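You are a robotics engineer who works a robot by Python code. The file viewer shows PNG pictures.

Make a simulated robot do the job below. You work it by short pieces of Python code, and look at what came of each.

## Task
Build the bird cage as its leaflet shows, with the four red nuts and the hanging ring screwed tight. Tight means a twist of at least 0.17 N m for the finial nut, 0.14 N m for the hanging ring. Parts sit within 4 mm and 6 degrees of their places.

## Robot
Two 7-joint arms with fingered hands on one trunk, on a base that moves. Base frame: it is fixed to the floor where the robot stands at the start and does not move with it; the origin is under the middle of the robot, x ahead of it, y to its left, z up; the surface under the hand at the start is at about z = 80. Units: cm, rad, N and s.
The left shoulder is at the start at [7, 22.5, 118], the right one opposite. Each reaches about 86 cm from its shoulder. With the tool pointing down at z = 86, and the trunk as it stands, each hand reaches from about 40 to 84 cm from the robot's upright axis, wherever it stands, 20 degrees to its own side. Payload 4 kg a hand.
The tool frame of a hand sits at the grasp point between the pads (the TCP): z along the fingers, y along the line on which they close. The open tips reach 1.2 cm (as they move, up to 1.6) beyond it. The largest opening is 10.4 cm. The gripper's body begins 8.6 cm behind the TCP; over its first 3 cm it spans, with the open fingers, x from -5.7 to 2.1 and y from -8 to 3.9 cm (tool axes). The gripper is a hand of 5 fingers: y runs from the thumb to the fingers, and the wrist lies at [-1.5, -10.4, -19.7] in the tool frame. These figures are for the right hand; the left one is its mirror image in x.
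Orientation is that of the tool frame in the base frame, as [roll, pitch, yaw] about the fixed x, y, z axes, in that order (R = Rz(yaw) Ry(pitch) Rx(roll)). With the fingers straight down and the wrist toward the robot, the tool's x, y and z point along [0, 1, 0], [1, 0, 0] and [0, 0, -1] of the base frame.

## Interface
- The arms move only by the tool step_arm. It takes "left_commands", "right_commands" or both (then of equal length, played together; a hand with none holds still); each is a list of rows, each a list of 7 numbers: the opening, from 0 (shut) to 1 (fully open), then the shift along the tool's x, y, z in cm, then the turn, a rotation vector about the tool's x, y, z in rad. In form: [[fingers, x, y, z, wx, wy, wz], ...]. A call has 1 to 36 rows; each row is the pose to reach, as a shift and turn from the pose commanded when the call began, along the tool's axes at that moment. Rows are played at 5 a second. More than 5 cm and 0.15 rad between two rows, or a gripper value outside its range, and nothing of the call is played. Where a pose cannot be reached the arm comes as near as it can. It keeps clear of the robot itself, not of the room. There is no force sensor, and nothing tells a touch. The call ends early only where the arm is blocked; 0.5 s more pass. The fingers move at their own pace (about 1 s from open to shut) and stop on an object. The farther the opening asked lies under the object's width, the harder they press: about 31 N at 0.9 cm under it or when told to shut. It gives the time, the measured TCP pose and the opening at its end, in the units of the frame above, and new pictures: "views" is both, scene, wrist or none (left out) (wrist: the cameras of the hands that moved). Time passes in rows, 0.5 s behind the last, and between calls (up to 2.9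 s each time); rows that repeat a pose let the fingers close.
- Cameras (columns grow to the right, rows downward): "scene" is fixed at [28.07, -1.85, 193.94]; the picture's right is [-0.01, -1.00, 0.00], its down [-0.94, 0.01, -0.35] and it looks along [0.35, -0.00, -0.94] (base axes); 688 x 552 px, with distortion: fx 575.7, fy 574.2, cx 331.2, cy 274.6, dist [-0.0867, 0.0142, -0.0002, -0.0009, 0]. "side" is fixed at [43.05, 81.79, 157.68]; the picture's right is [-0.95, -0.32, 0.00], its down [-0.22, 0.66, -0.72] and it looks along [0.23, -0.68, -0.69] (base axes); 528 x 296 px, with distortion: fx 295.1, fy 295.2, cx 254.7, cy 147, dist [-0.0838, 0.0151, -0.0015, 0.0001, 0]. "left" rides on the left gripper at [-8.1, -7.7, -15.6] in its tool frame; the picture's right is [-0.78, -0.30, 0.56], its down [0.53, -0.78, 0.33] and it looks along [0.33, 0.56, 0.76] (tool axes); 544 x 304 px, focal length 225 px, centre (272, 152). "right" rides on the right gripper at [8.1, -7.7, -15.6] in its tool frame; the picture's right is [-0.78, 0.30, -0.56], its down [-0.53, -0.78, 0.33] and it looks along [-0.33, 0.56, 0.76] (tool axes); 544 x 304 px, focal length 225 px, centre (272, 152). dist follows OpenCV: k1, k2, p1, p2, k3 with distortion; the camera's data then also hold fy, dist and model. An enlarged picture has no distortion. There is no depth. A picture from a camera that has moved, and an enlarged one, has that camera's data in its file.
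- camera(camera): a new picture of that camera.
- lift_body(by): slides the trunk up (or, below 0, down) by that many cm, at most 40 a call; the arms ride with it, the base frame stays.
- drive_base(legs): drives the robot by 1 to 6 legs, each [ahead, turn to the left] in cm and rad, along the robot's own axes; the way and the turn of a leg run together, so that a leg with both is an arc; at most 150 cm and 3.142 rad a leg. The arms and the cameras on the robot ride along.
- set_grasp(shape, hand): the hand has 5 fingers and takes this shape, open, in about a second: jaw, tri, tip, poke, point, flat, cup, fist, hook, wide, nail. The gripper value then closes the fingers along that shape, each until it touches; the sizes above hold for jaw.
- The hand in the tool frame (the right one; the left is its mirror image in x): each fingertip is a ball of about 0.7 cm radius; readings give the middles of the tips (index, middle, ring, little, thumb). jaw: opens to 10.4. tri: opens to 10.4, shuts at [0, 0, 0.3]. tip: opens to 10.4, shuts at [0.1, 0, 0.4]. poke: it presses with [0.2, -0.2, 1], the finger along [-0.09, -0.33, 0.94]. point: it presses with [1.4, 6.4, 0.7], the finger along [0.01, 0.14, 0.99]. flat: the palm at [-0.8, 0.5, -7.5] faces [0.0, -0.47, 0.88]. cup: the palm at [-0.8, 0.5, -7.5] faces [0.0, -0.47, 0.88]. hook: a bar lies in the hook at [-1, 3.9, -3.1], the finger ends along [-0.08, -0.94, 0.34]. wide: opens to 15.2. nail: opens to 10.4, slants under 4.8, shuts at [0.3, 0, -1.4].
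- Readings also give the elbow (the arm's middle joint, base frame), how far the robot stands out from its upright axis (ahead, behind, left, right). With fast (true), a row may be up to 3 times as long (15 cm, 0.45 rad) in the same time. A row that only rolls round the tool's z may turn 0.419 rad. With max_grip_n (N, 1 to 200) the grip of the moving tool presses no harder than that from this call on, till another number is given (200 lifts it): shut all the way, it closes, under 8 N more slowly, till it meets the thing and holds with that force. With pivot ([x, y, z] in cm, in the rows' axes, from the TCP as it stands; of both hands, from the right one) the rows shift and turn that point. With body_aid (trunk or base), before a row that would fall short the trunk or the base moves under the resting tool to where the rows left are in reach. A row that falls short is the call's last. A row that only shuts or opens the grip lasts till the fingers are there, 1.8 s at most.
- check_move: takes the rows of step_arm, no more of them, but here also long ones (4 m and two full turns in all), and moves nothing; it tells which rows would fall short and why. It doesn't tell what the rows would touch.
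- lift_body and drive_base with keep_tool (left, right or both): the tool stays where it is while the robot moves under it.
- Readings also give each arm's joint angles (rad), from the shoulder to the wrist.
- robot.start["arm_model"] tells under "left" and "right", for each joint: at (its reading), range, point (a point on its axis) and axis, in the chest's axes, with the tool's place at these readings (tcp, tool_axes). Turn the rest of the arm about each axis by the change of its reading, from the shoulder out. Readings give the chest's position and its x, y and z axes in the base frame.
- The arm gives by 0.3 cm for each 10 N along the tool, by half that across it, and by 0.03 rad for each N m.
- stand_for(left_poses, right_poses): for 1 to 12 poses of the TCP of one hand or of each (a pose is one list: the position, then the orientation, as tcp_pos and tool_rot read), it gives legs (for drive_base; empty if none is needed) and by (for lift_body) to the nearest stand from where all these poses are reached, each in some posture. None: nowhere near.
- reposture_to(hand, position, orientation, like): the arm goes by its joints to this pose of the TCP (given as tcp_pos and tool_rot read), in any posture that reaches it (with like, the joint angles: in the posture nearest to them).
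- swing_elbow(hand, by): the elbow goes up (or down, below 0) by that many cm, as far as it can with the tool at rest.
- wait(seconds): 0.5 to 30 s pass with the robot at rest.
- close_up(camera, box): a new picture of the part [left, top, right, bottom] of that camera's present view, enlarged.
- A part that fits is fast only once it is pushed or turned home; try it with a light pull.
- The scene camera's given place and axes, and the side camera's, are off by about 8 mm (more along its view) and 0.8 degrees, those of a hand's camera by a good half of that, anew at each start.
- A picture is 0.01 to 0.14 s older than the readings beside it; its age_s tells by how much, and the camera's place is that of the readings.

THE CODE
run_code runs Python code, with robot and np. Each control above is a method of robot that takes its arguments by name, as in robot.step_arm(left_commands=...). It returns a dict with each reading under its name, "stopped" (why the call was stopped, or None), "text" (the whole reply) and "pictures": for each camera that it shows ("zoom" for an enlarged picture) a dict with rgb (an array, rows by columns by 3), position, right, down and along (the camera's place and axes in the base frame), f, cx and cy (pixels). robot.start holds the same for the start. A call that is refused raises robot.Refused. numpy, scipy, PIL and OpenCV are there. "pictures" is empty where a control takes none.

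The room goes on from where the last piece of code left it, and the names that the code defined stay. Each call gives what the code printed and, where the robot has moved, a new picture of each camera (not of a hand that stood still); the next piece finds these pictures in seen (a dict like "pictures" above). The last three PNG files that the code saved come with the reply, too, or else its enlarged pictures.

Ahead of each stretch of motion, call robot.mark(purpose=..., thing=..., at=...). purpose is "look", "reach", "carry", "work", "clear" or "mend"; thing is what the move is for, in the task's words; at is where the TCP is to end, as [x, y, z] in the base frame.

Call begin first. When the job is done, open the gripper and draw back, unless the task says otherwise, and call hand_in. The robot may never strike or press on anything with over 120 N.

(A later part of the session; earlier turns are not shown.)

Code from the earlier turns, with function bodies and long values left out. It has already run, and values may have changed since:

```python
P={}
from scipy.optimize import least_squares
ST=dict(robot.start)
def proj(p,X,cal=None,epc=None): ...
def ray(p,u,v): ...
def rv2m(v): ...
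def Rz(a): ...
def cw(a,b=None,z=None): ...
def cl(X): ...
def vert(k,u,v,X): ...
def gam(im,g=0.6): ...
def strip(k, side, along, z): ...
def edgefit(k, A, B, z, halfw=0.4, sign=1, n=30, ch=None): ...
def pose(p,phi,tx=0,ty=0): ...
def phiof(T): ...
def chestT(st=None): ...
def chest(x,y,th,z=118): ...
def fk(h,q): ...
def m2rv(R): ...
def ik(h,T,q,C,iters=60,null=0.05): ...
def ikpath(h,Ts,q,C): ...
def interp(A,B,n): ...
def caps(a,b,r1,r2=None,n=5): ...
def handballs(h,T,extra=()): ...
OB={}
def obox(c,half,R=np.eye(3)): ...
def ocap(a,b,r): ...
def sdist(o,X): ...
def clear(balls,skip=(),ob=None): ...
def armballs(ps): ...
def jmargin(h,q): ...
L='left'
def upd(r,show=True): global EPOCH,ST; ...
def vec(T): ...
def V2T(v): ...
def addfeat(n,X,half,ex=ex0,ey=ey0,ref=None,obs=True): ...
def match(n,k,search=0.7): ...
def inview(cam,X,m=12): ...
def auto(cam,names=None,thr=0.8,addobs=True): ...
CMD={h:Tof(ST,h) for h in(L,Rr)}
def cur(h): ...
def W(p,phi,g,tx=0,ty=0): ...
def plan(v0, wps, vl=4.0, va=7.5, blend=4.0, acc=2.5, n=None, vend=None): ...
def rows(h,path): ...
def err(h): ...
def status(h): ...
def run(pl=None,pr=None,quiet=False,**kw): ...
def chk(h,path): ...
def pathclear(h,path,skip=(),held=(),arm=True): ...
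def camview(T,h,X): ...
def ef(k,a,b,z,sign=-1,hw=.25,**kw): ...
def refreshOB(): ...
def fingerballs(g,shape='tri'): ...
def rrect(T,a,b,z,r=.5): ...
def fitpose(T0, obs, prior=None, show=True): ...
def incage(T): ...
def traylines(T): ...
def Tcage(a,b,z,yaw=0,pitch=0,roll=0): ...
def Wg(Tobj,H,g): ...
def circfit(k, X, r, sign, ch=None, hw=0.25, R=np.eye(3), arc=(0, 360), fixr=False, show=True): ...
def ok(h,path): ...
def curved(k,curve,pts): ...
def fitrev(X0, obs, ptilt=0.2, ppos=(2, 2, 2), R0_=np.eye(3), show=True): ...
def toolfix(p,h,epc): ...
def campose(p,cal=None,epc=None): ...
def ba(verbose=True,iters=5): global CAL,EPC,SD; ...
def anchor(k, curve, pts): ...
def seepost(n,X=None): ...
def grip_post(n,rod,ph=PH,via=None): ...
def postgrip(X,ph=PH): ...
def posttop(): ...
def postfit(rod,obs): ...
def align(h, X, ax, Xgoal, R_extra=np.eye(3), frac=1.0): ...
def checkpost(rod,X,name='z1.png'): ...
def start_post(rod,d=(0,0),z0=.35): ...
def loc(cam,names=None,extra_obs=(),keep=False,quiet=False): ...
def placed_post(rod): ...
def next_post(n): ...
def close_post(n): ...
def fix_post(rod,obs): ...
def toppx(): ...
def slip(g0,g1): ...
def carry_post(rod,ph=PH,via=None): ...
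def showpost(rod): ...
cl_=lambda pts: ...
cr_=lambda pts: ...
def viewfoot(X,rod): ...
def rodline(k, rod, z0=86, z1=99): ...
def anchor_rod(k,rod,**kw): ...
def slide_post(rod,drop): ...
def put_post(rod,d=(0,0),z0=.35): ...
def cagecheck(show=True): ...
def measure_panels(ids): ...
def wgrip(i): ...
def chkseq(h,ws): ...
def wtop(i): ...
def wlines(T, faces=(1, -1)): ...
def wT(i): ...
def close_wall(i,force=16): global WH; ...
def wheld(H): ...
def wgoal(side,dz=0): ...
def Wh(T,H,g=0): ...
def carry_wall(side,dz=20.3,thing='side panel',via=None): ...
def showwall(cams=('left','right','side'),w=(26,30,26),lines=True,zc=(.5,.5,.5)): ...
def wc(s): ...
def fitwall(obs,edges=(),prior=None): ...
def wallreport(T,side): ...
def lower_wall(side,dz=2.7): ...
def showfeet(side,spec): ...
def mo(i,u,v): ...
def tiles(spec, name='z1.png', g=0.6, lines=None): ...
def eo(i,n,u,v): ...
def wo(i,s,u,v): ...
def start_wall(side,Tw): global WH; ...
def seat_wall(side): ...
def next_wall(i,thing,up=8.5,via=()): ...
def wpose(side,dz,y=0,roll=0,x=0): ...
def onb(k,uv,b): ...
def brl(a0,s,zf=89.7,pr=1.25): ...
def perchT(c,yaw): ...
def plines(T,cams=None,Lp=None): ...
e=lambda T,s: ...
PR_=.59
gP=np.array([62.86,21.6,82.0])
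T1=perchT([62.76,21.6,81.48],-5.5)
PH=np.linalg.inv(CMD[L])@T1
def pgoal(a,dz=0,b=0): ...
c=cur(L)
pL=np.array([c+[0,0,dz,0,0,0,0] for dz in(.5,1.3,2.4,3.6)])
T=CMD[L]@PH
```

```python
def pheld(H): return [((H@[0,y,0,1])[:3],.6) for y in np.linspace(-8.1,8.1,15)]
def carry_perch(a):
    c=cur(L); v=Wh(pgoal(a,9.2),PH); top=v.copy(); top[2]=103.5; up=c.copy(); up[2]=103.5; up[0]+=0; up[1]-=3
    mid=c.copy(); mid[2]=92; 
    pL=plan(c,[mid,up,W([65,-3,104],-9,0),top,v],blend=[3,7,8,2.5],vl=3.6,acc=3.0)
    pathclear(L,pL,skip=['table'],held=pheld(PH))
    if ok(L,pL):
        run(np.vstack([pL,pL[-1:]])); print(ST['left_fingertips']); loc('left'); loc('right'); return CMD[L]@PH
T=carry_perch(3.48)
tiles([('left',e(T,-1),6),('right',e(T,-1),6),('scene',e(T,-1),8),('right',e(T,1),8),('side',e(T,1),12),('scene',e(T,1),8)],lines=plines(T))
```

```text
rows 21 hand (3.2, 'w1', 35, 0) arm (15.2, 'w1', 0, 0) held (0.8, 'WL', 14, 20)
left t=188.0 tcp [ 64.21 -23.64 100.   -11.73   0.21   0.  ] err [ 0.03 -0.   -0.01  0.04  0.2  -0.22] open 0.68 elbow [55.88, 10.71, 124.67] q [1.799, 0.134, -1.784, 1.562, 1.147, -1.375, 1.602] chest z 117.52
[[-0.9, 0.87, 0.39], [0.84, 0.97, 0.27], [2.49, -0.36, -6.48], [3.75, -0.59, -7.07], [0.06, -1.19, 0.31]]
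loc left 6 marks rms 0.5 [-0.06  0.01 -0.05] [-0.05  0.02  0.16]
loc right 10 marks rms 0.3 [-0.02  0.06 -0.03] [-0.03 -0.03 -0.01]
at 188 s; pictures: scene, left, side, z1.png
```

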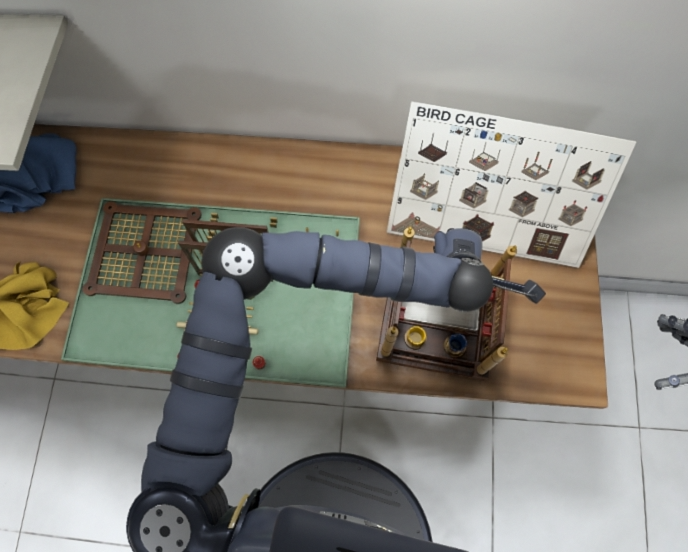

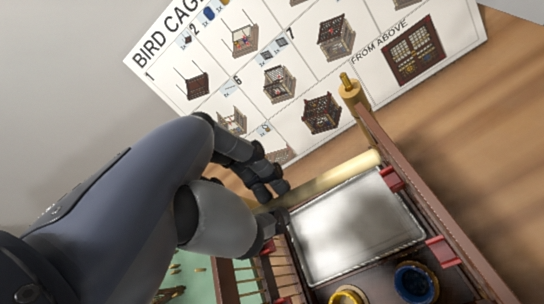

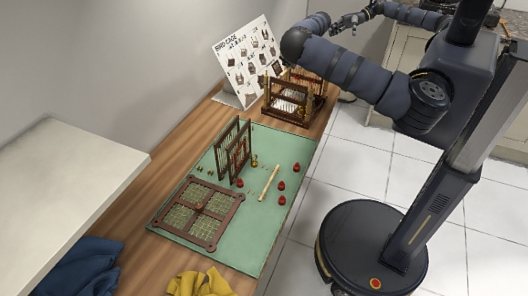

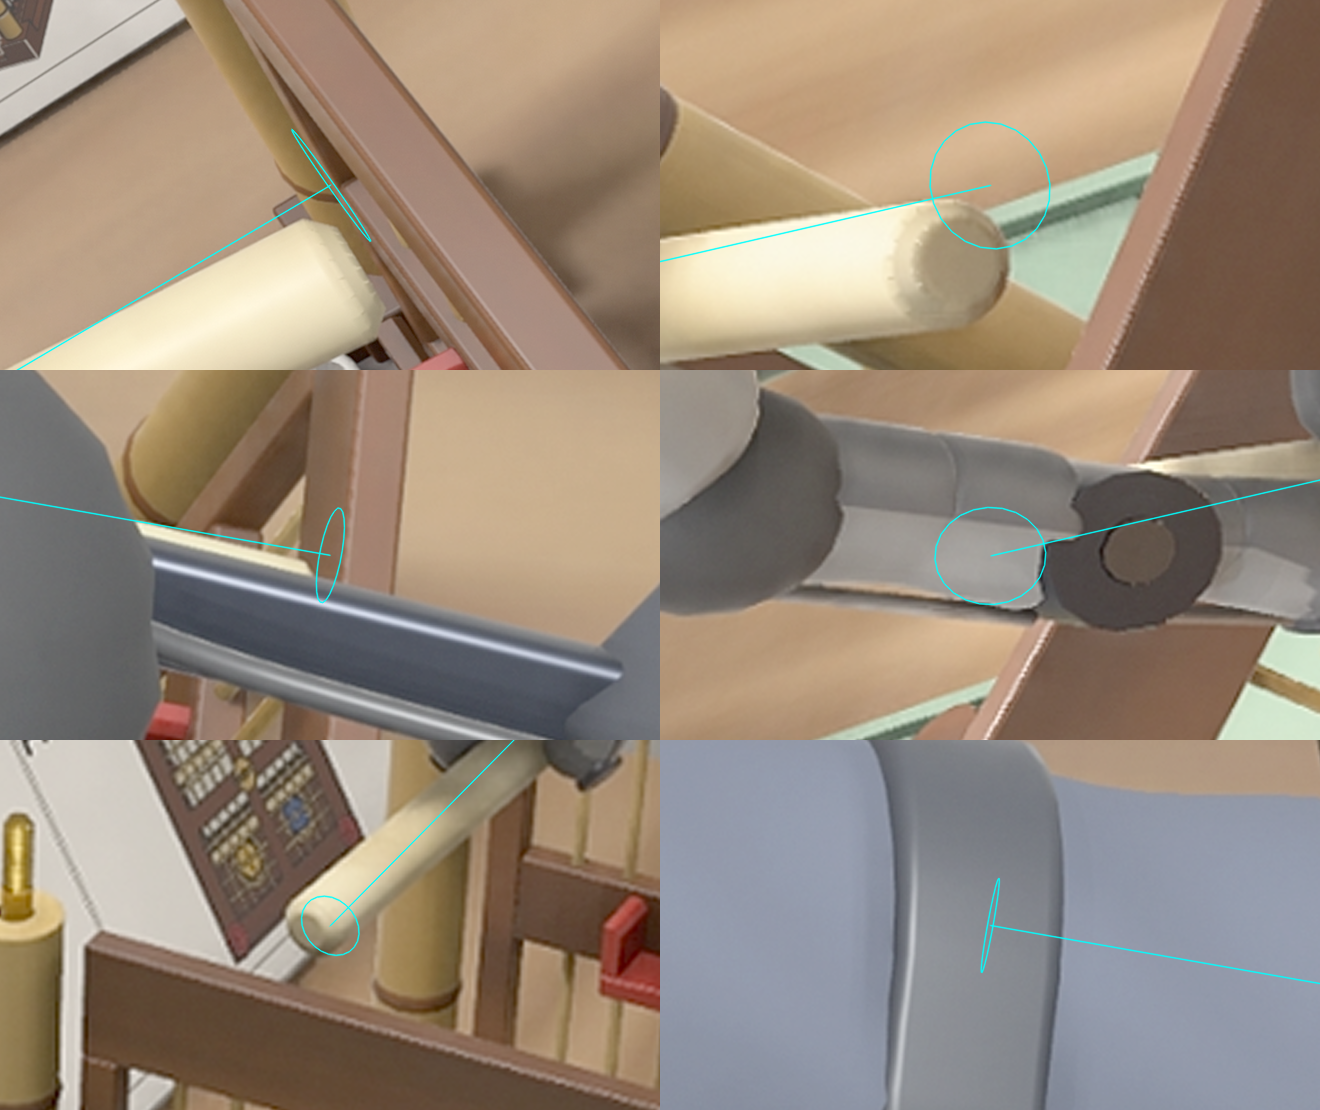

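```python
def fitperch(ends,edges=()):
    T0=CMD[L]@PH
    def mk(x):
        T=np.eye(4); T[:3,:3]=T0[:3,:3]@rv2m([x[0],0,x[1]]); T[:3,3]=T0[:3,3]+x[2:]; return T
    def res(x):
        T=mk(x); r=[(proj('f%d'%i,e(T,s))-mo(i,u,v))/2 for i,s,u,v in ends]
        for i,u,v in edges:   # pixel on the silhouette
            o,d=ray('f%d'%i,*mo(i,u,v)); n=np.cross(d,T[:3,1]); n/=np.linalg.norm(n); r.append([(abs((T[:3,3]-o)@n)-PR_)/.025])
        r.append(x/np.array([.1,.1,.12,.15,.12])); return np.concatenate(r)
    s=least_squares(res,np.zeros(5),x_scale=[.01,.01,.1,.1,.1]); T=mk(s.x); print('res',s.fun.round(1),'x',np.degrees(s.x[:2]).round(2),s.x[2:].round(2),'ends',[np.round(cl(e(T,k)),2) for k in(1,-1)]); return T
Tp=fitperch([(0,-1,358,272),(1,-1,957,262),(4,1,312,925)],[(0,20,369),(1,662,240),(1,662,361),(4,440,772),(4,500,807)])
tiles([('left',e(Tp,-1),6),('right',e(Tp,-1),6),('left',Tp[:3,3],10),('side',e(Tp,1),12)],lines=plines(Tp))
```

```text
res [-0.4 -1.7 -0.3  1.8 -0.4 -0.4 -1.8  0.6 -1.2  1.1  1.2  0.1 -0.6 -1.5  1.6 -0.4] x [ 0.6  -3.52] [-0.17  0.24 -0.04] ends [array([ 3.78,  8.64, 99.53]), array([ 2.74, -8.23, 99.36])]
at 188 s; pictures: z1.png
```

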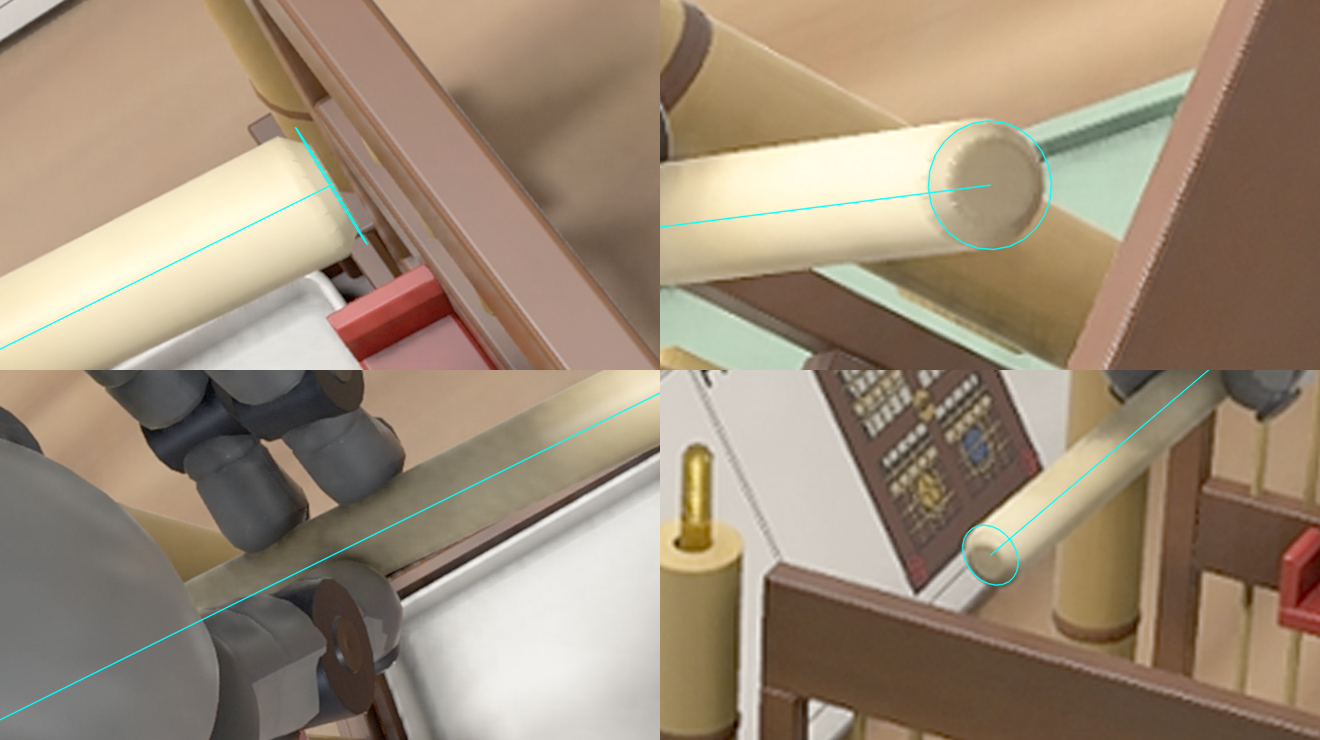

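```python
def lower_perch(a,Tp,dz=2.0):
    global PH
    PH=np.linalg.inv(CMD[L])@Tp; c=cur(L); v=Wh(pgoal(a,dz),PH); m=Wh(pgoal(a,8.9),PH)
    pL=plan(c,[m,v],vl=2.0,va=2.5,acc=2.5,blend=.6); pathclear(L,pL,skip=['table'],held=pheld(PH))
    if ok(L,pL): run(np.vstack([pL,pL[-1:]])); print(ST['left_fingertips']); loc('left'); loc('right',quiet=True)
    return CMD[L]@PH
T=lower_perch(3.48,Tp)
tiles([('left',e(T,-1),6),('right',e(T,-1),6),('right',e(T,1),8),('side',e(T,1),12)],lines=plines(T))
```

```text
rows 8 hand (3.7, 'WL', 53, 7) arm (9.2, 'rodNL', 2, 7) held (0.1, 'WL', 14, 2)
left t=189.8 tcp [ 64.3  -23.98  92.66  -8.07   0.03  -0.46] err [-0.07 -0.12 -0.2   0.14 -0.   -0.07] open 0.69 elbow [56.28, 8.9, 120.27] q [1.682, 0.093, -1.864, 1.524, 1.033, -1.337, 1.737] chest z 117.49
[[-0.9, 0.87, 0.39], [0.84, 0.97, 0.27], [2.49, -0.36, -6.48], [3.75, -0.59, -7.07], [0.03, -1.05, 0.34]]
loc left 3 marks rms 0.3 [ 0.02 -0.04  0.01] [-0.03 -0.01  0.07]
at 190 s; pictures: scene, left, side, z1.png
```

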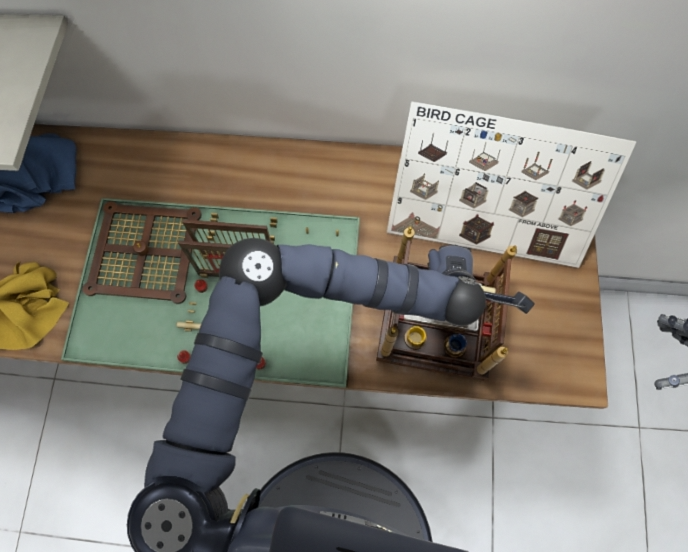

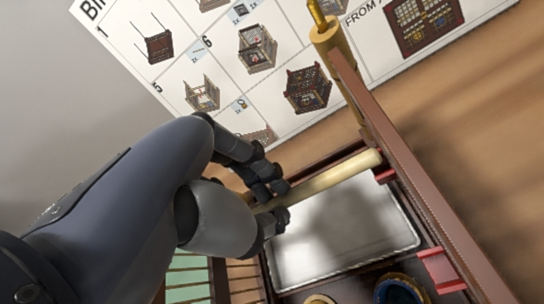

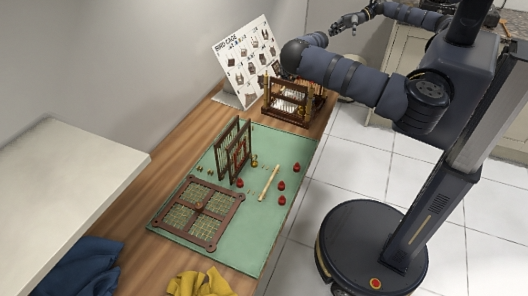

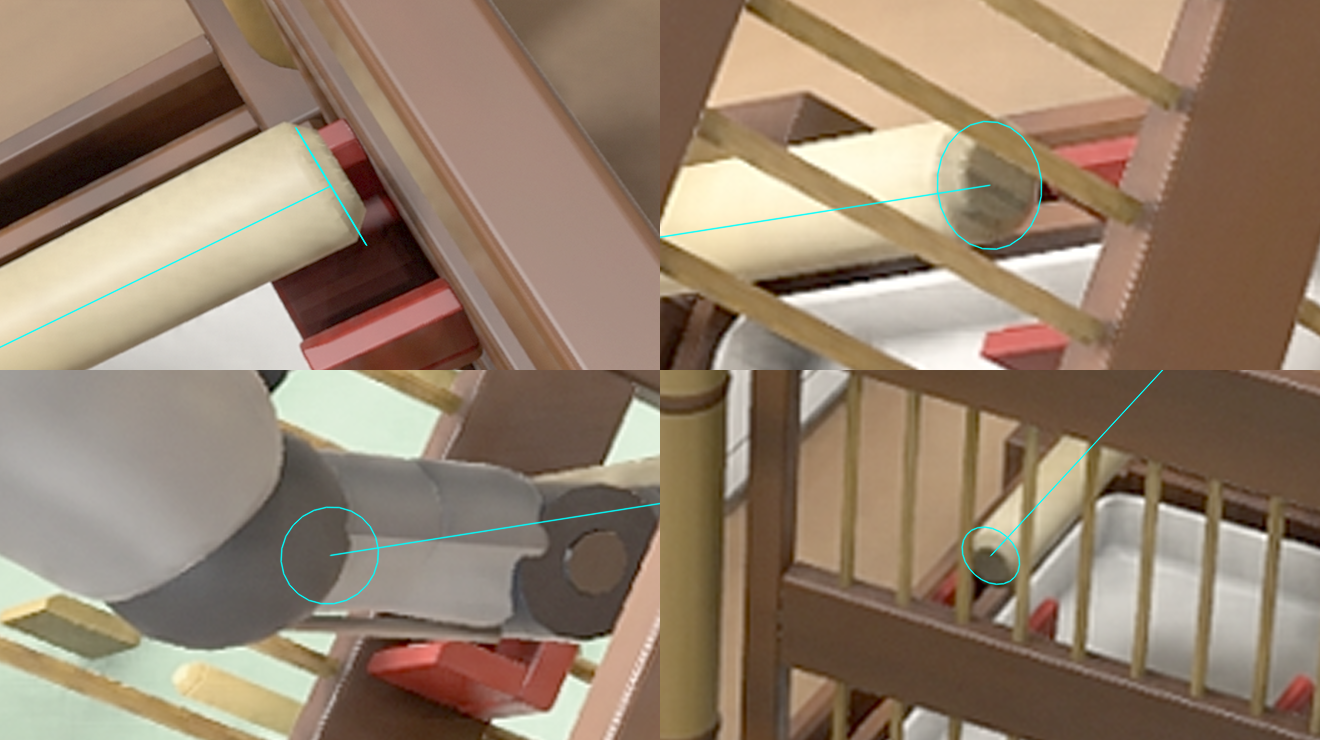

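```python
def seat_perch(a,Tp=None):
    global PH
    if Tp is not None: PH=np.linalg.inv(CMD[L])@Tp
    pL=np.array([Wh(pgoal(a,dz),PH) for dz in(1.6,1.1,.6,.2,0.02,0.0)]); o=pL[-1].copy(); o[6]=.13; o2=o.copy(); o2[6]=.21
    run(np.vstack([pL,o,o2])); print(ST['left_fingertips']); loc('left'); loc('right',quiet=True); return pgoal(a)
Tp=fitperch([(0,-1,338,172),(1,-1,992,183),(3,1,990,563)],[])
T=seat_perch(3.48,Tp)
tiles([('left',e(T,-1),6),('right',e(T,-1),6),('right',e(T,1),8),('side',e(T,1),12)],lines=plines(T))
```

```text
res [ 0.6  2.   0.1 -2.2  0.1 -0.1 -0.2 -0.   0.1 -0.7 -0.6] x [-1.03 -0.11] [ 0.01 -0.11 -0.08] ends [array([ 3.53,  8.35, 92.06]), array([ 3.5 , -8.55, 92.37])]
left t=192.5 tcp [ 64.28 -23.88  90.89  -8.01   0.15   0.29] err [-0.08 -0.11 -0.04 -0.11  0.21 -0.12] open 2.34 elbow [55.99, 8.76, 120.01] q [1.665, 0.077, -1.902, 1.508, 1.021, -1.316, 1.751] chest z 117.52
[[-0.97, 1.81, 0.37], [0.81, 1.73, 0.29], [2.49, -0.62, -5.7], [3.65, -0.74, -6.29], [0.04, -1.92, 0.27]]
loc left 2 marks rms 0.1 [-0.01  0.08 -0.02] [ 0.   -0.01 -0.06]
at 192 s; pictures: scene, left, side, z1.png
```

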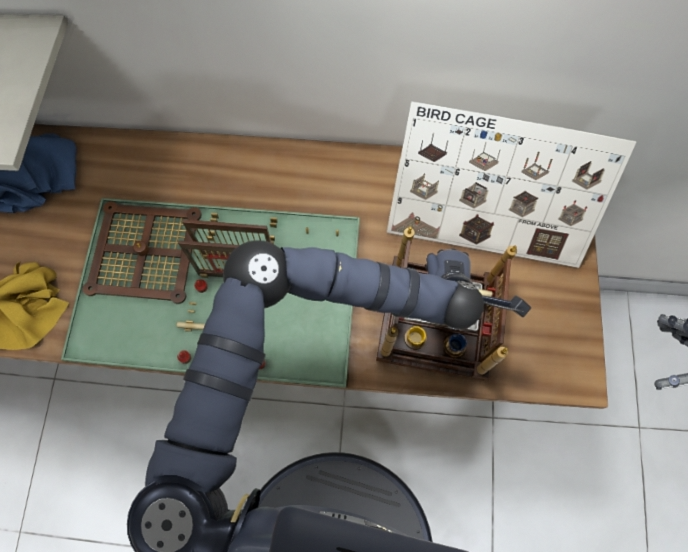

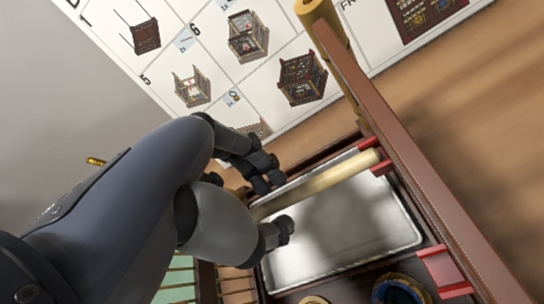

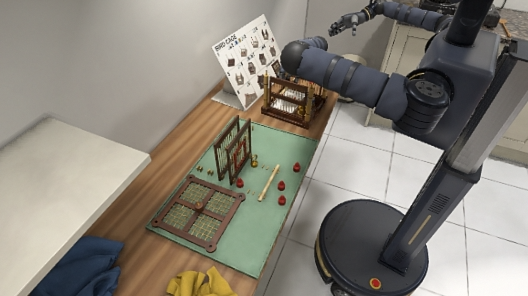

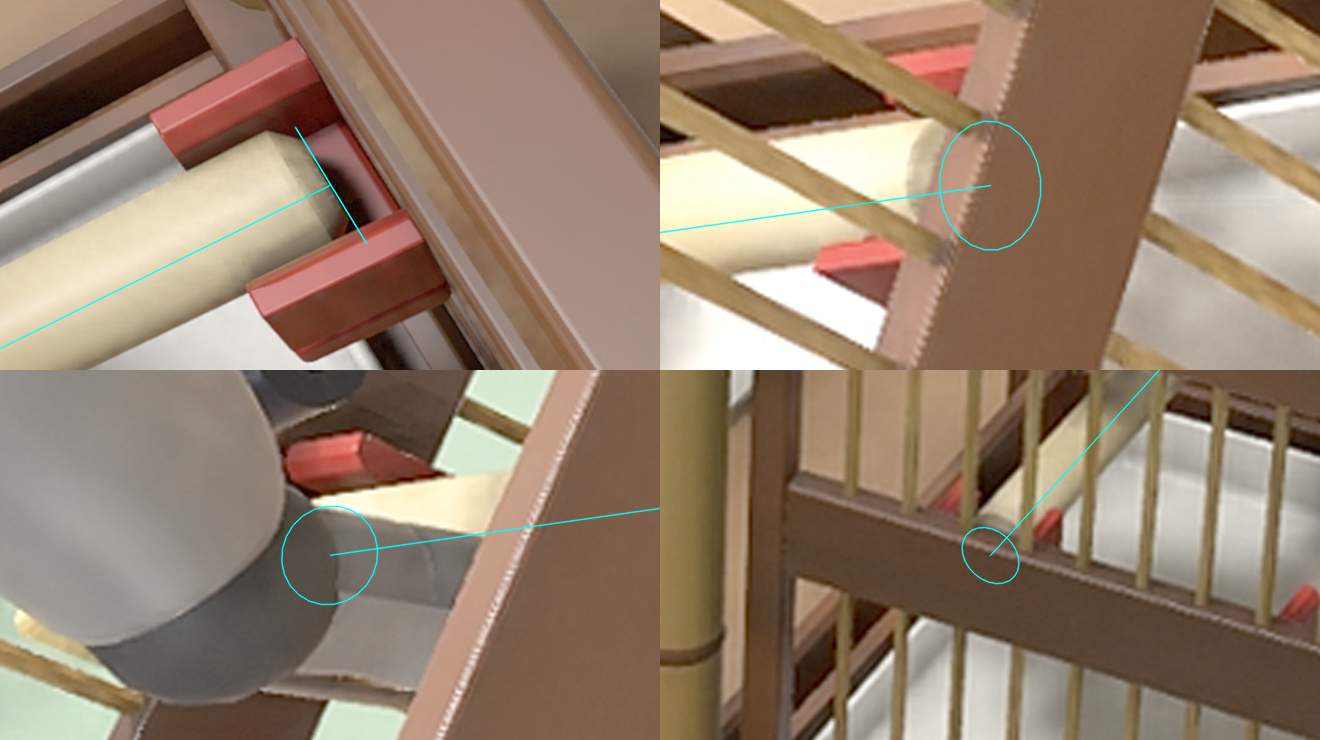

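```python
OB['perchB']=ocap(cw(3.48,8.4,90.5),cw(3.48,-8.4,90.5),.6)
c=cur(L); u=c.copy(); u[2]=103.3; gP=np.array([58.86,22.0,82.0])
pL=plan(c,[u,W([65,-3,104],-7,.21),W([60,19,101],-5.5,.21),W(gP+[0,0,10],-5.5,.21),W(gP+[0,0,3.0],-5.5,.21)],blend=[2.5,8,7,4]); pathclear(L,pL[2:],skip=['table'])
if ok(L,pL):
    robot.mark(purpose='reach',thing='perch',at=list(map(float,gP))); run(pL); loc('right',quiet=True)
    T2=perchT([58.76,22.0,81.48],-5.5); Tb=Tcage(3.48,0,90.47,0)
    tiles([('left',e(T2,-1),7),('side',e(T2,1),14),('right',e(Tb,1),7),('right',cw(-3.5,8,90.4),7),('scene',e(Tb,-1),8),('scene',e(Tb,1),8)],lines=plines(T2)+plines(Tb)+sum([brl(a,s,89.87,1.37) for a in(-3.48,3.48) for s in(1,)],[]))
```

```text
rows 19 hand (4.2, 'WL', 39, 3) arm (14.9, 'rodNL', 1, 0) held (99,)
left t=197.1 tcp [58.77 21.95 84.83 -5.72 -0.03  0.06] err [-0.09 -0.05 -0.17  0.05 -0.04 -0.22] open 2.33 elbow [34.01, 49.39, 116.2] q [1.628, 1.627, -2.15, 2.358, 0.503, -0.949, 1.337] chest z 117.3
at 197 s; pictures: scene, left, side, z1.png
```

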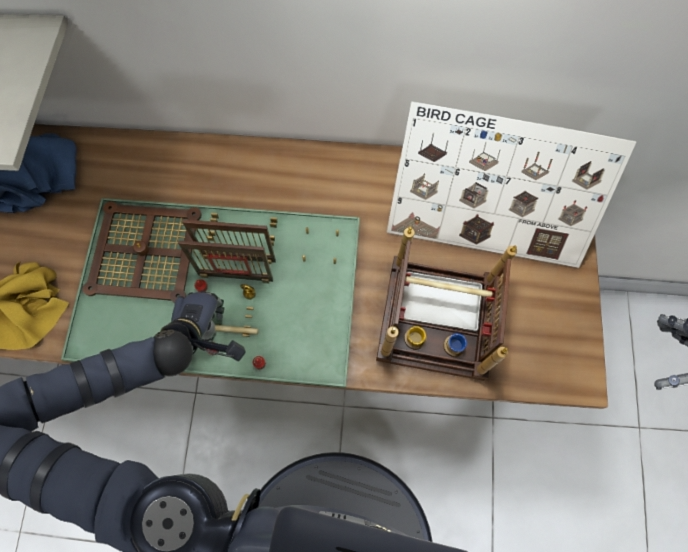

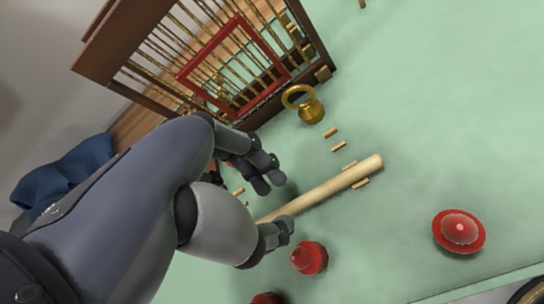

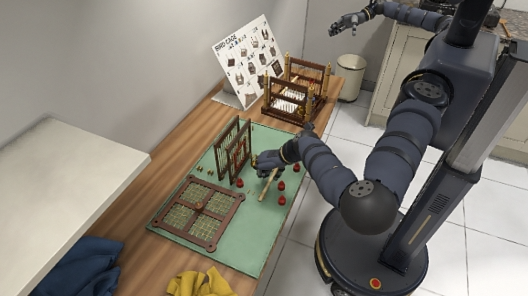

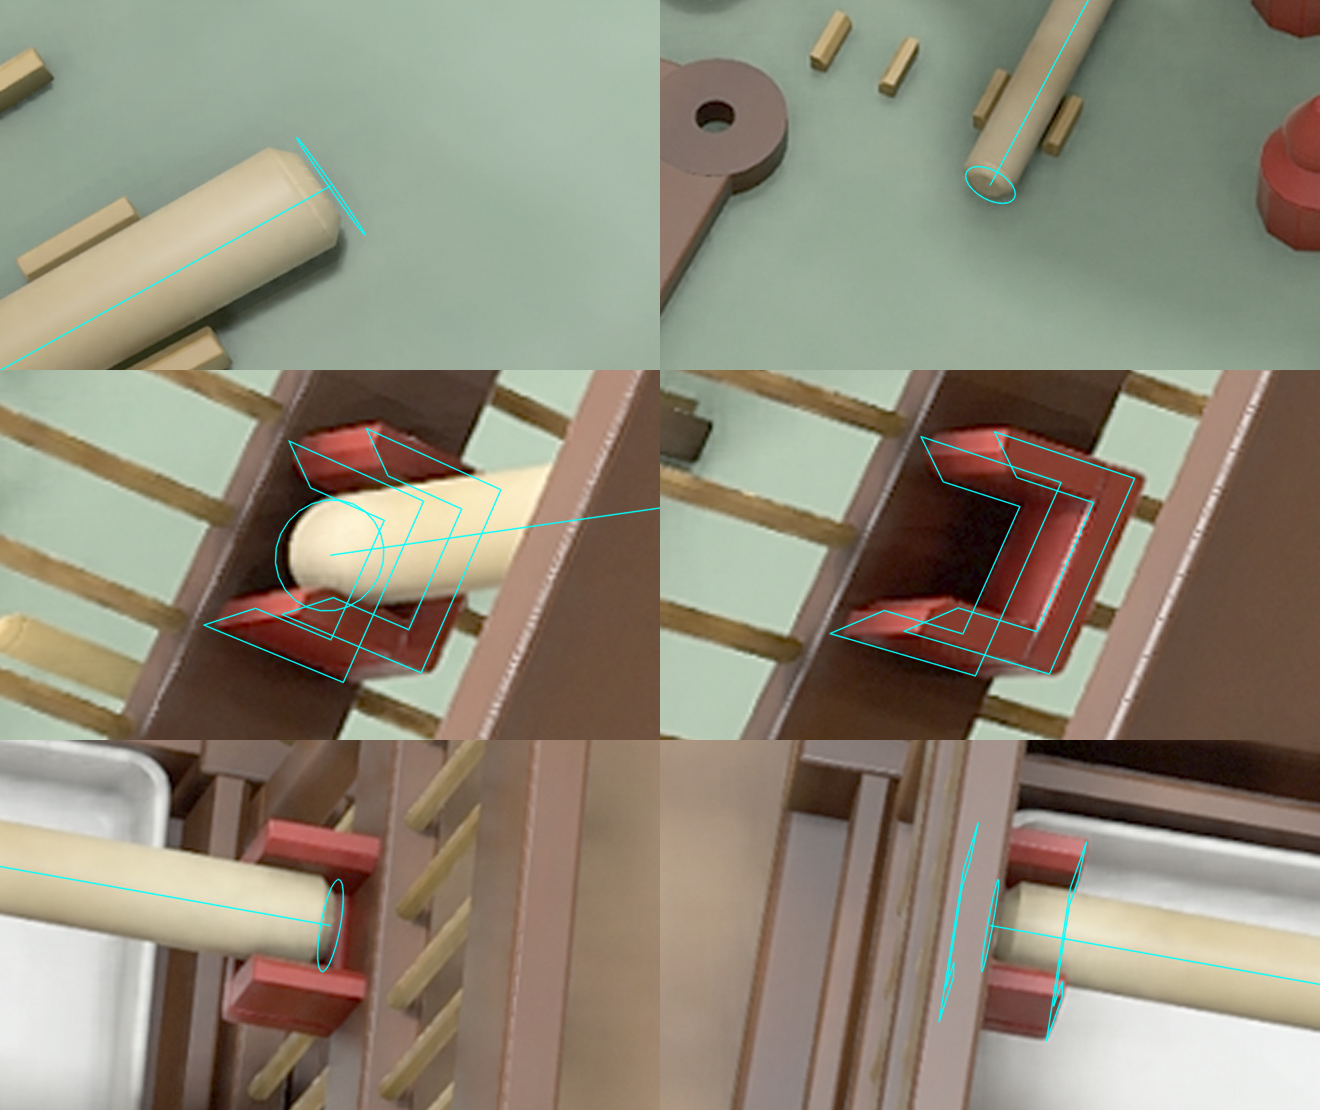

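```python
def pgoal(a,dz=0,b=0): return Tcage(a,b,89.87+PR_+dz,0)
gP=np.array([58.95,22.0,82.0]); T2=perchT([58.8,22.0,81.48],-5.5)
c=cur(L); pL=np.array([W(gP+[0,0,dz],-5.5,g) for dz,g in[(2.6,.165),(1.9,.165),(1.0,.165),(.35,.165),(0,.165),(0,0)]])
run(pL,max_grip_n=10); print(ST['left_fingertips']); PH=np.linalg.inv(CMD[L])@T2
if .4<ST['left_opening']<1.3:
    robot.mark(purpose='carry',thing='perch',at=list(map(float,Wh(pgoal(-3.48),PH)[:3])))
    c=cur(L); pL=np.array([c+[0,0,dz,0,0,0,0] for dz in(.5,1.3,2.4,3.6)]); run(pL); print(ST['left_fingertips'])
T=CMD[L]@PH
tiles([('left',T[:3,3],12),('side',T[:3,3],14),('left',e(T,-1),7),('side',e(T,1),14)],lines=plines(T))
```

```text
left t=199.7 tcp [58.94 21.96 82.02 -5.72 -0.15  0.06] err [-0.01 -0.04  0.02  0.04 -0.15 -0.22] open 0.47 elbow [35.33, 48.81, 116.0] q [1.564, 1.569, -2.196, 2.306, 0.386, -0.899, 1.449] chest z 117.3
[[-0.85, 1.01, 0.43], [0.86, 0.94, 0.38], [2.53, -0.71, -5.9], [3.58, -0.77, -6.5], [0.05, -1.05, 0.3]]
left t=201.0 tcp [58.98 21.95 85.63 -5.66 -0.03  0.  ] err [ 0.03 -0.05  0.03 -0.   -0.03 -0.16] open 0.32 elbow [33.78, 49.11, 116.75] q [1.595, 1.628, -2.108, 2.36, 0.515, -0.953, 1.33] chest z 117.72
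[[-0.85, 1.01, 0.43], [0.86, 0.94, 0.38], [2.5, -0.37, -6.43], [3.68, -0.63, -7.0], [0.05, -1.05, 0.3]]
at 201 s; pictures: scene, left, side, z1.png
```

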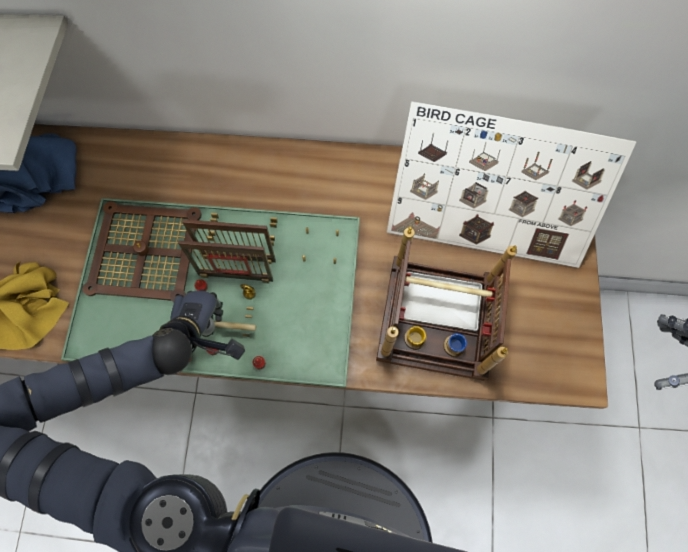

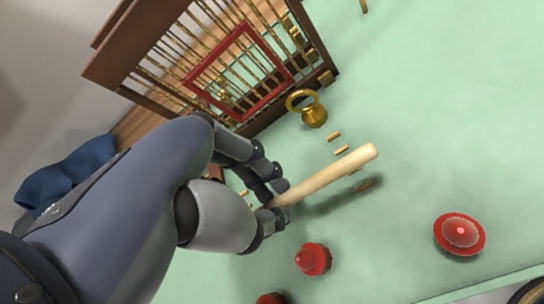

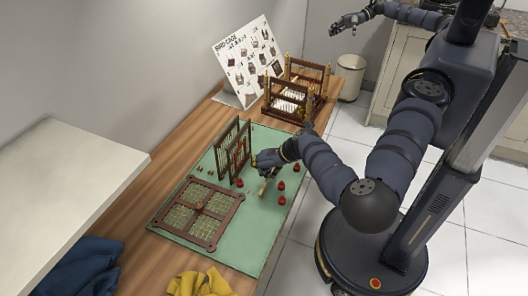

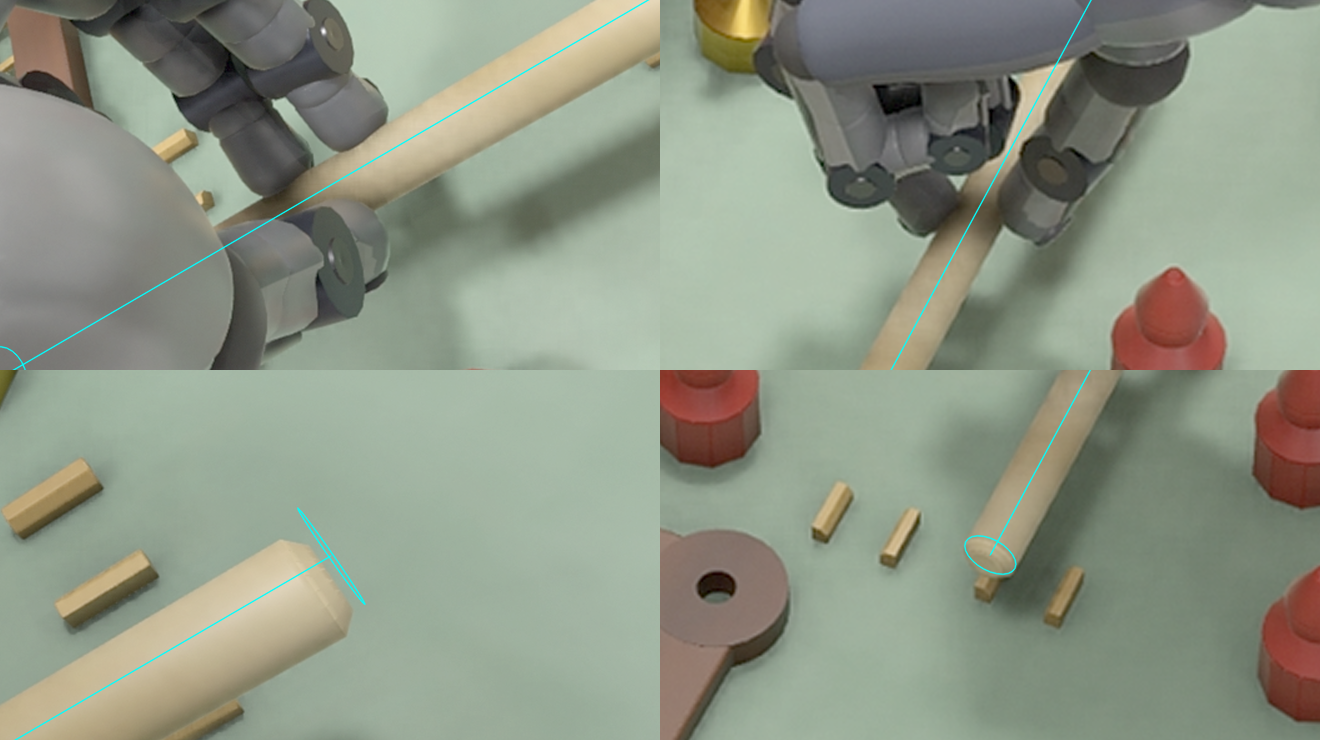

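```python
def carry_perch(a):
    c=cur(L); v=Wh(pgoal(a,9.0),PH); top=v.copy(); top[2]=103.5; up=c.copy(); up[2]=103.5; up[0]+=2.5; up[1]-=3
    mid=c.copy(); mid[2]=92; 
    pL=plan(c,[mid,up,W([64,-3,104],-9,0),top,v],blend=[3,7,8,2.5],vl=3.6,acc=3.0)
    pathclear(L,pL,skip=['table'],held=pheld(PH))
    if ok(L,pL):
        run(np.vstack([pL,pL[-1:]])); print(ST['left_fingertips']); loc('left'); loc('right'); return CMD[L]@PH
T=carry_perch(-3.48)
tiles([('left',e(T,-1),6),('right',e(T,-1),6),('scene',e(T,-1),8),('right',e(T,1),8),('side',e(T,1),12),('scene',e(T,1),8)],lines=plines(T))
```

```text
rows 21 hand (4.3, 'WL', 39, 15) arm (16.2, 'rodNL', 1, 20) held (0.8, 'WR', 0, 20)
left t=205.5 tcp [ 57.37 -22.34  99.95 -11.28  -0.03   0.17] err [-0.04 -0.08 -0.03  0.16 -0.07  0.24] open 0.31 elbow [56.13, 10.67, 122.99] q [1.751, 0.147, -1.684, 1.787, 1.091, -1.566, 1.766] chest z 117.48
[[-0.85, 1.01, 0.43], [0.86, 0.94, 0.38], [2.44, -0.42, -6.61], [3.68, -0.63, -7.0], [0.05, -1.05, 0.3]]
loc left 6 marks rms 0.4 [ 0.03  0.17 -0.06] [ 0.06 -0.01 -0.14]
loc right 10 marks rms 0.2 [-0.02  0.04 -0.02] [-0.02 -0.02 -0.01]
at 206 s; pictures: scene, left, side, z1.png
```

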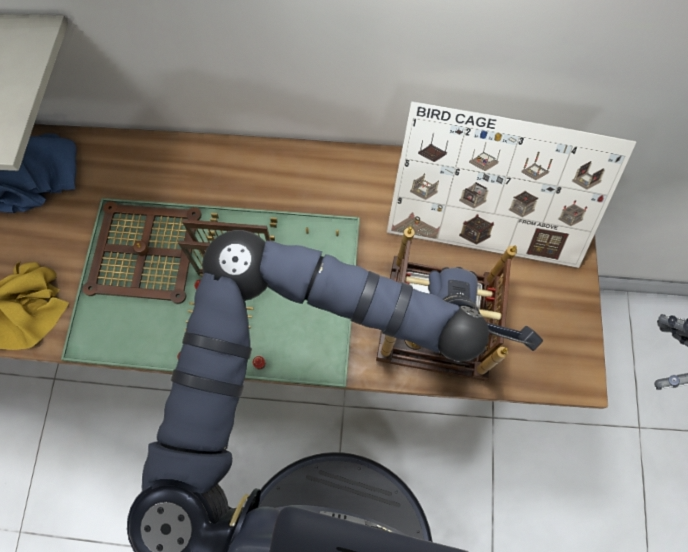

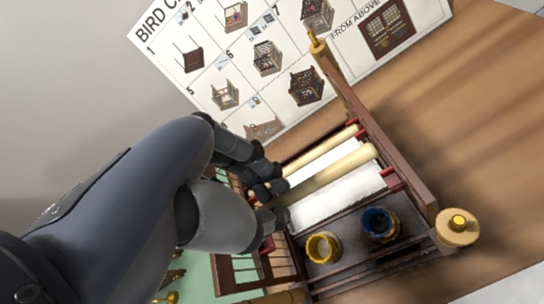

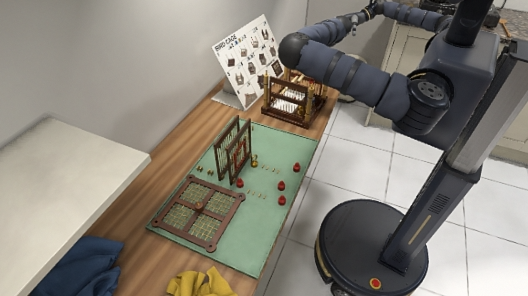

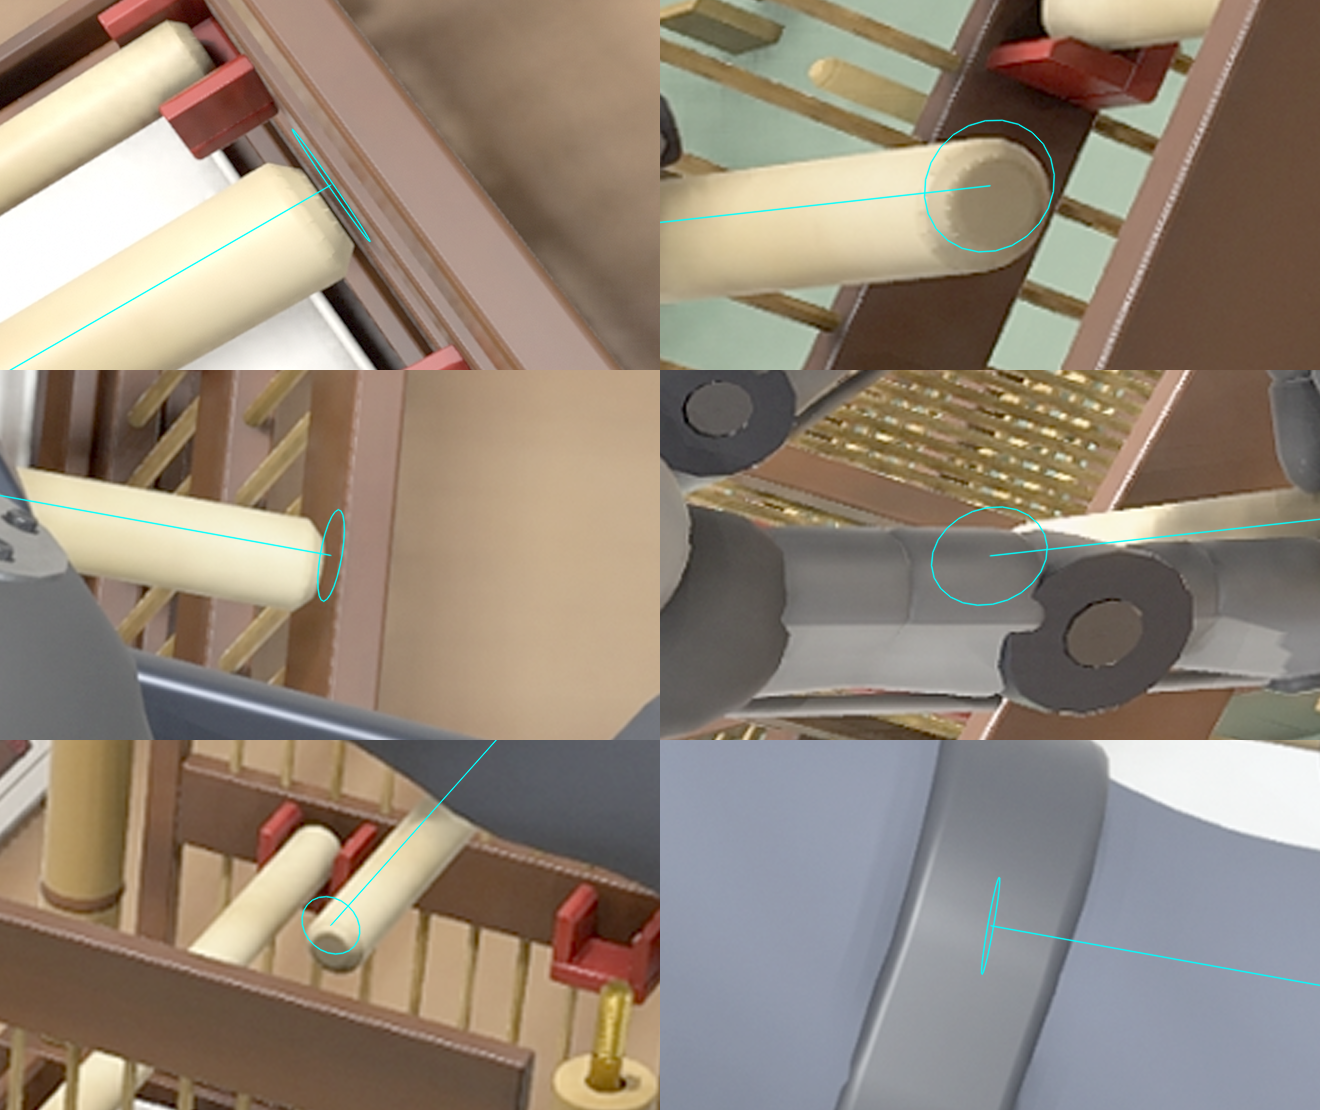

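```python
PL_=16.8
Tp=fitperch([(0,-1,328,208),(1,-1,989,202),(2,-1,319,565),(4,1,333,948)],[(1,662,178),(1,662,301),(2,20,467)])
def lower_perch(a,Tp,dz=2.0):
    global PH
    PH=np.linalg.inv(CMD[L])@Tp; c=cur(L); v=Wh(pgoal(a,dz),PH); m=Wh(pgoal(a,8.75),PH)
    pL=np.vstack([m,plan(m,[v],vl=2.0,va=2.5,acc=2.0)]); pathclear(L,pL,skip=['table'],held=pheld(PH))
    if ok(L,pL): run(np.vstack([pL,pL[-1:]])); print(ST['left_fingertips']); loc('left'); loc('right',quiet=True)
    return CMD[L]@PH
T=lower_perch(-3.48,Tp)
tiles([('left',e(T,-1),6),('right',e(T,-1),6),('scene',e(T,-1),8),('side',e(T,1),12)],lines=plines(T))
```

```text
res [-0.1 -0.7 -0.2  0.4 -0.3 -0.2 -0.4 -0.7  1.  -0.7 -1.1 -0.2 -0.  -0.7  0.6 -2.2] x [-1.05 -0.11] [-0.08  0.09 -0.27] ends [array([-3.56,  8.47, 99.04]), array([-3.59, -8.33, 99.35])]
rows 7 hand (3.8, 'WL', 54, 5) arm (10.2, 'rodNL', 1, 6) held (0.1, 'WL', 14, 2)
left t=207.3 tcp [ 57.42 -22.31  93.23 -11.33   0.21   1.09] err [-0.07  0.04 -0.02  0.08  0.2   0.07] open 0.24 elbow [56.04, 10.31, 119.76] q [1.642, 0.117, -1.787, 1.759, 0.972, -1.506, 1.82] chest z 117.66
[[-0.85, 1.01, 0.43], [0.86, 0.94, 0.38], [2.44, -0.42, -6.61], [3.68, -0.63, -7.0], [0.0, -1.1, 0.33]]
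loc left 5 marks rms 0.5 [ 0.1   0.01 -0.05] [-0.03 -0.02  0.04]
at 207 s; pictures: scene, left, side, z1.png
```

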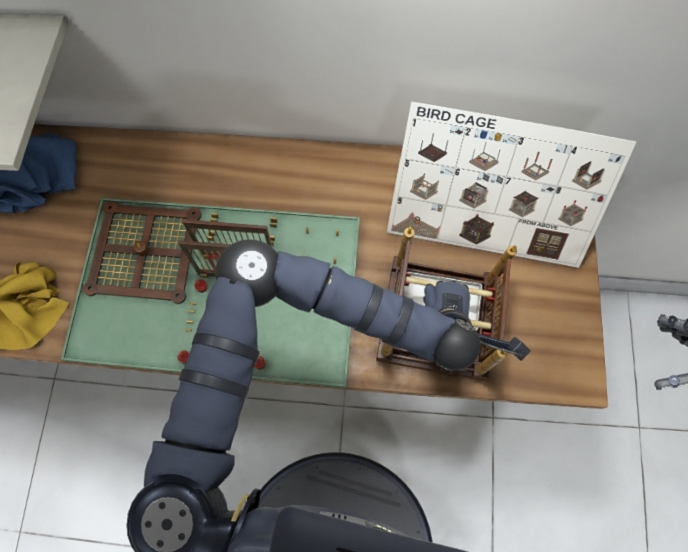

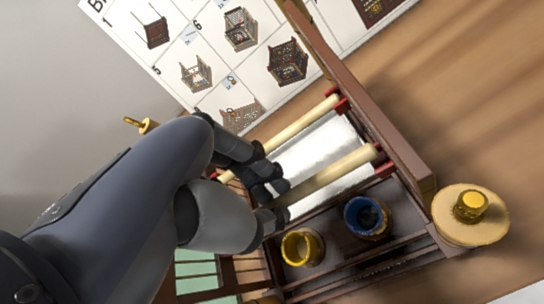

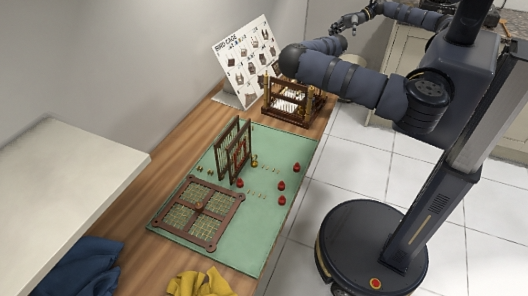

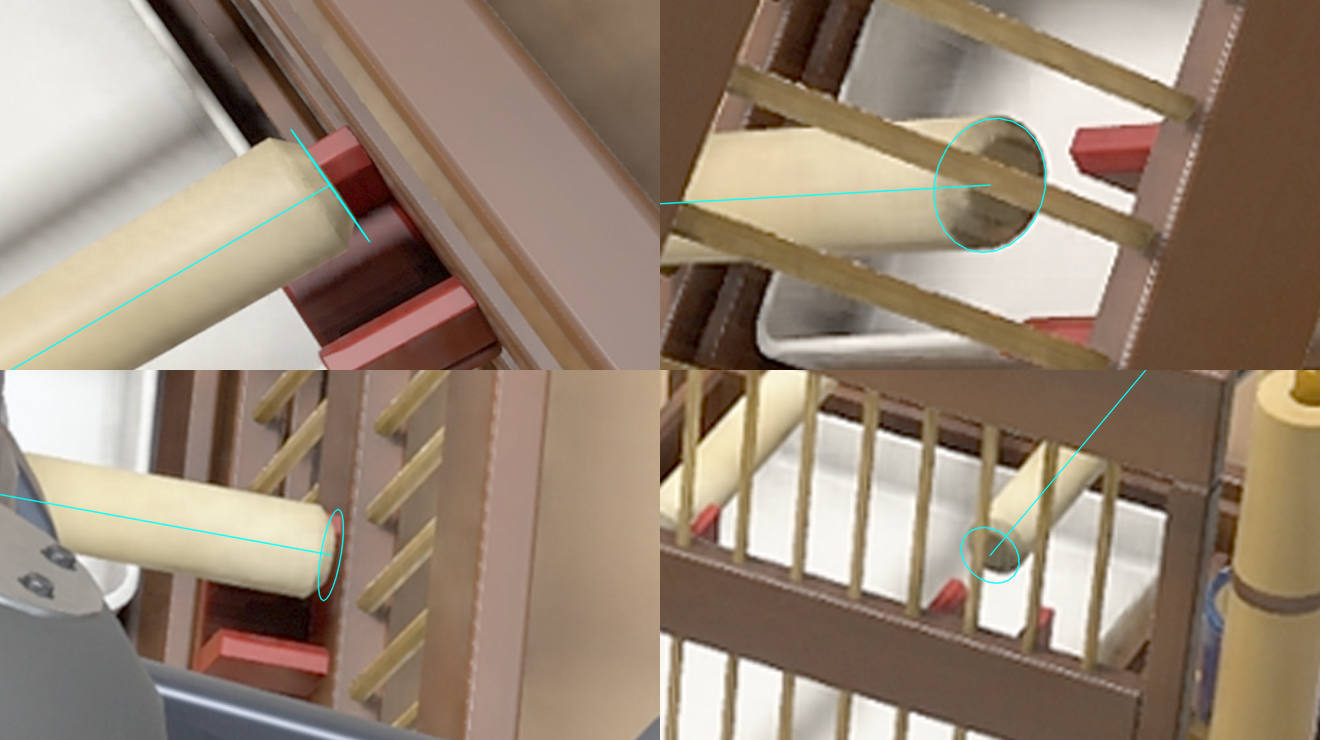

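```python
Tp=fitperch([(0,-1,328,186),(1,-1,992,183),(2,-1,331,552),(3,1,995,549)],[])
T=seat_perch(-3.48,Tp); OB['perchF']=ocap(cw(-3.48,8.4,90.5),cw(-3.48,-8.4,90.5),.6)
tiles([('left',e(T,-1),6),('scene',e(T,-1),8),('right',e(T,1),8),('side',e(T,1),12)],lines=plines(T))
```

```text
res [-0.1 -0.7  0.1  0.1 -0.6  0.7 -0.1  0.1  0.1  0.1 -0.2  0.1  0.6] x [0.64 0.37] [-0.03  0.02  0.08] ends [array([-3.56,  8.41, 92.63]), array([-3.46, -8.39, 92.44])]
left t=210.2 tcp [ 57.49 -22.31  91.08 -11.79   0.09   0.57] err [-0.03  0.05 -0.09  0.18  0.06 -0.02] open 1.87 elbow [56.61, 10.04, 118.04] q [1.604, 0.12, -1.813, 1.756, 0.923, -1.478, 1.834] chest z 117.66
[[-0.93, 1.82, 0.41], [0.93, 1.94, 0.4], [2.46, -0.62, -5.72], [3.6, -0.83, -6.32], [0.02, -1.92, 0.4]]
loc left 2 marks rms 0.4 [-0.07  0.05  0.1 ] [ 0.04  0.04 -0.05]
at 210 s; pictures: scene, left, side, z1.png
```

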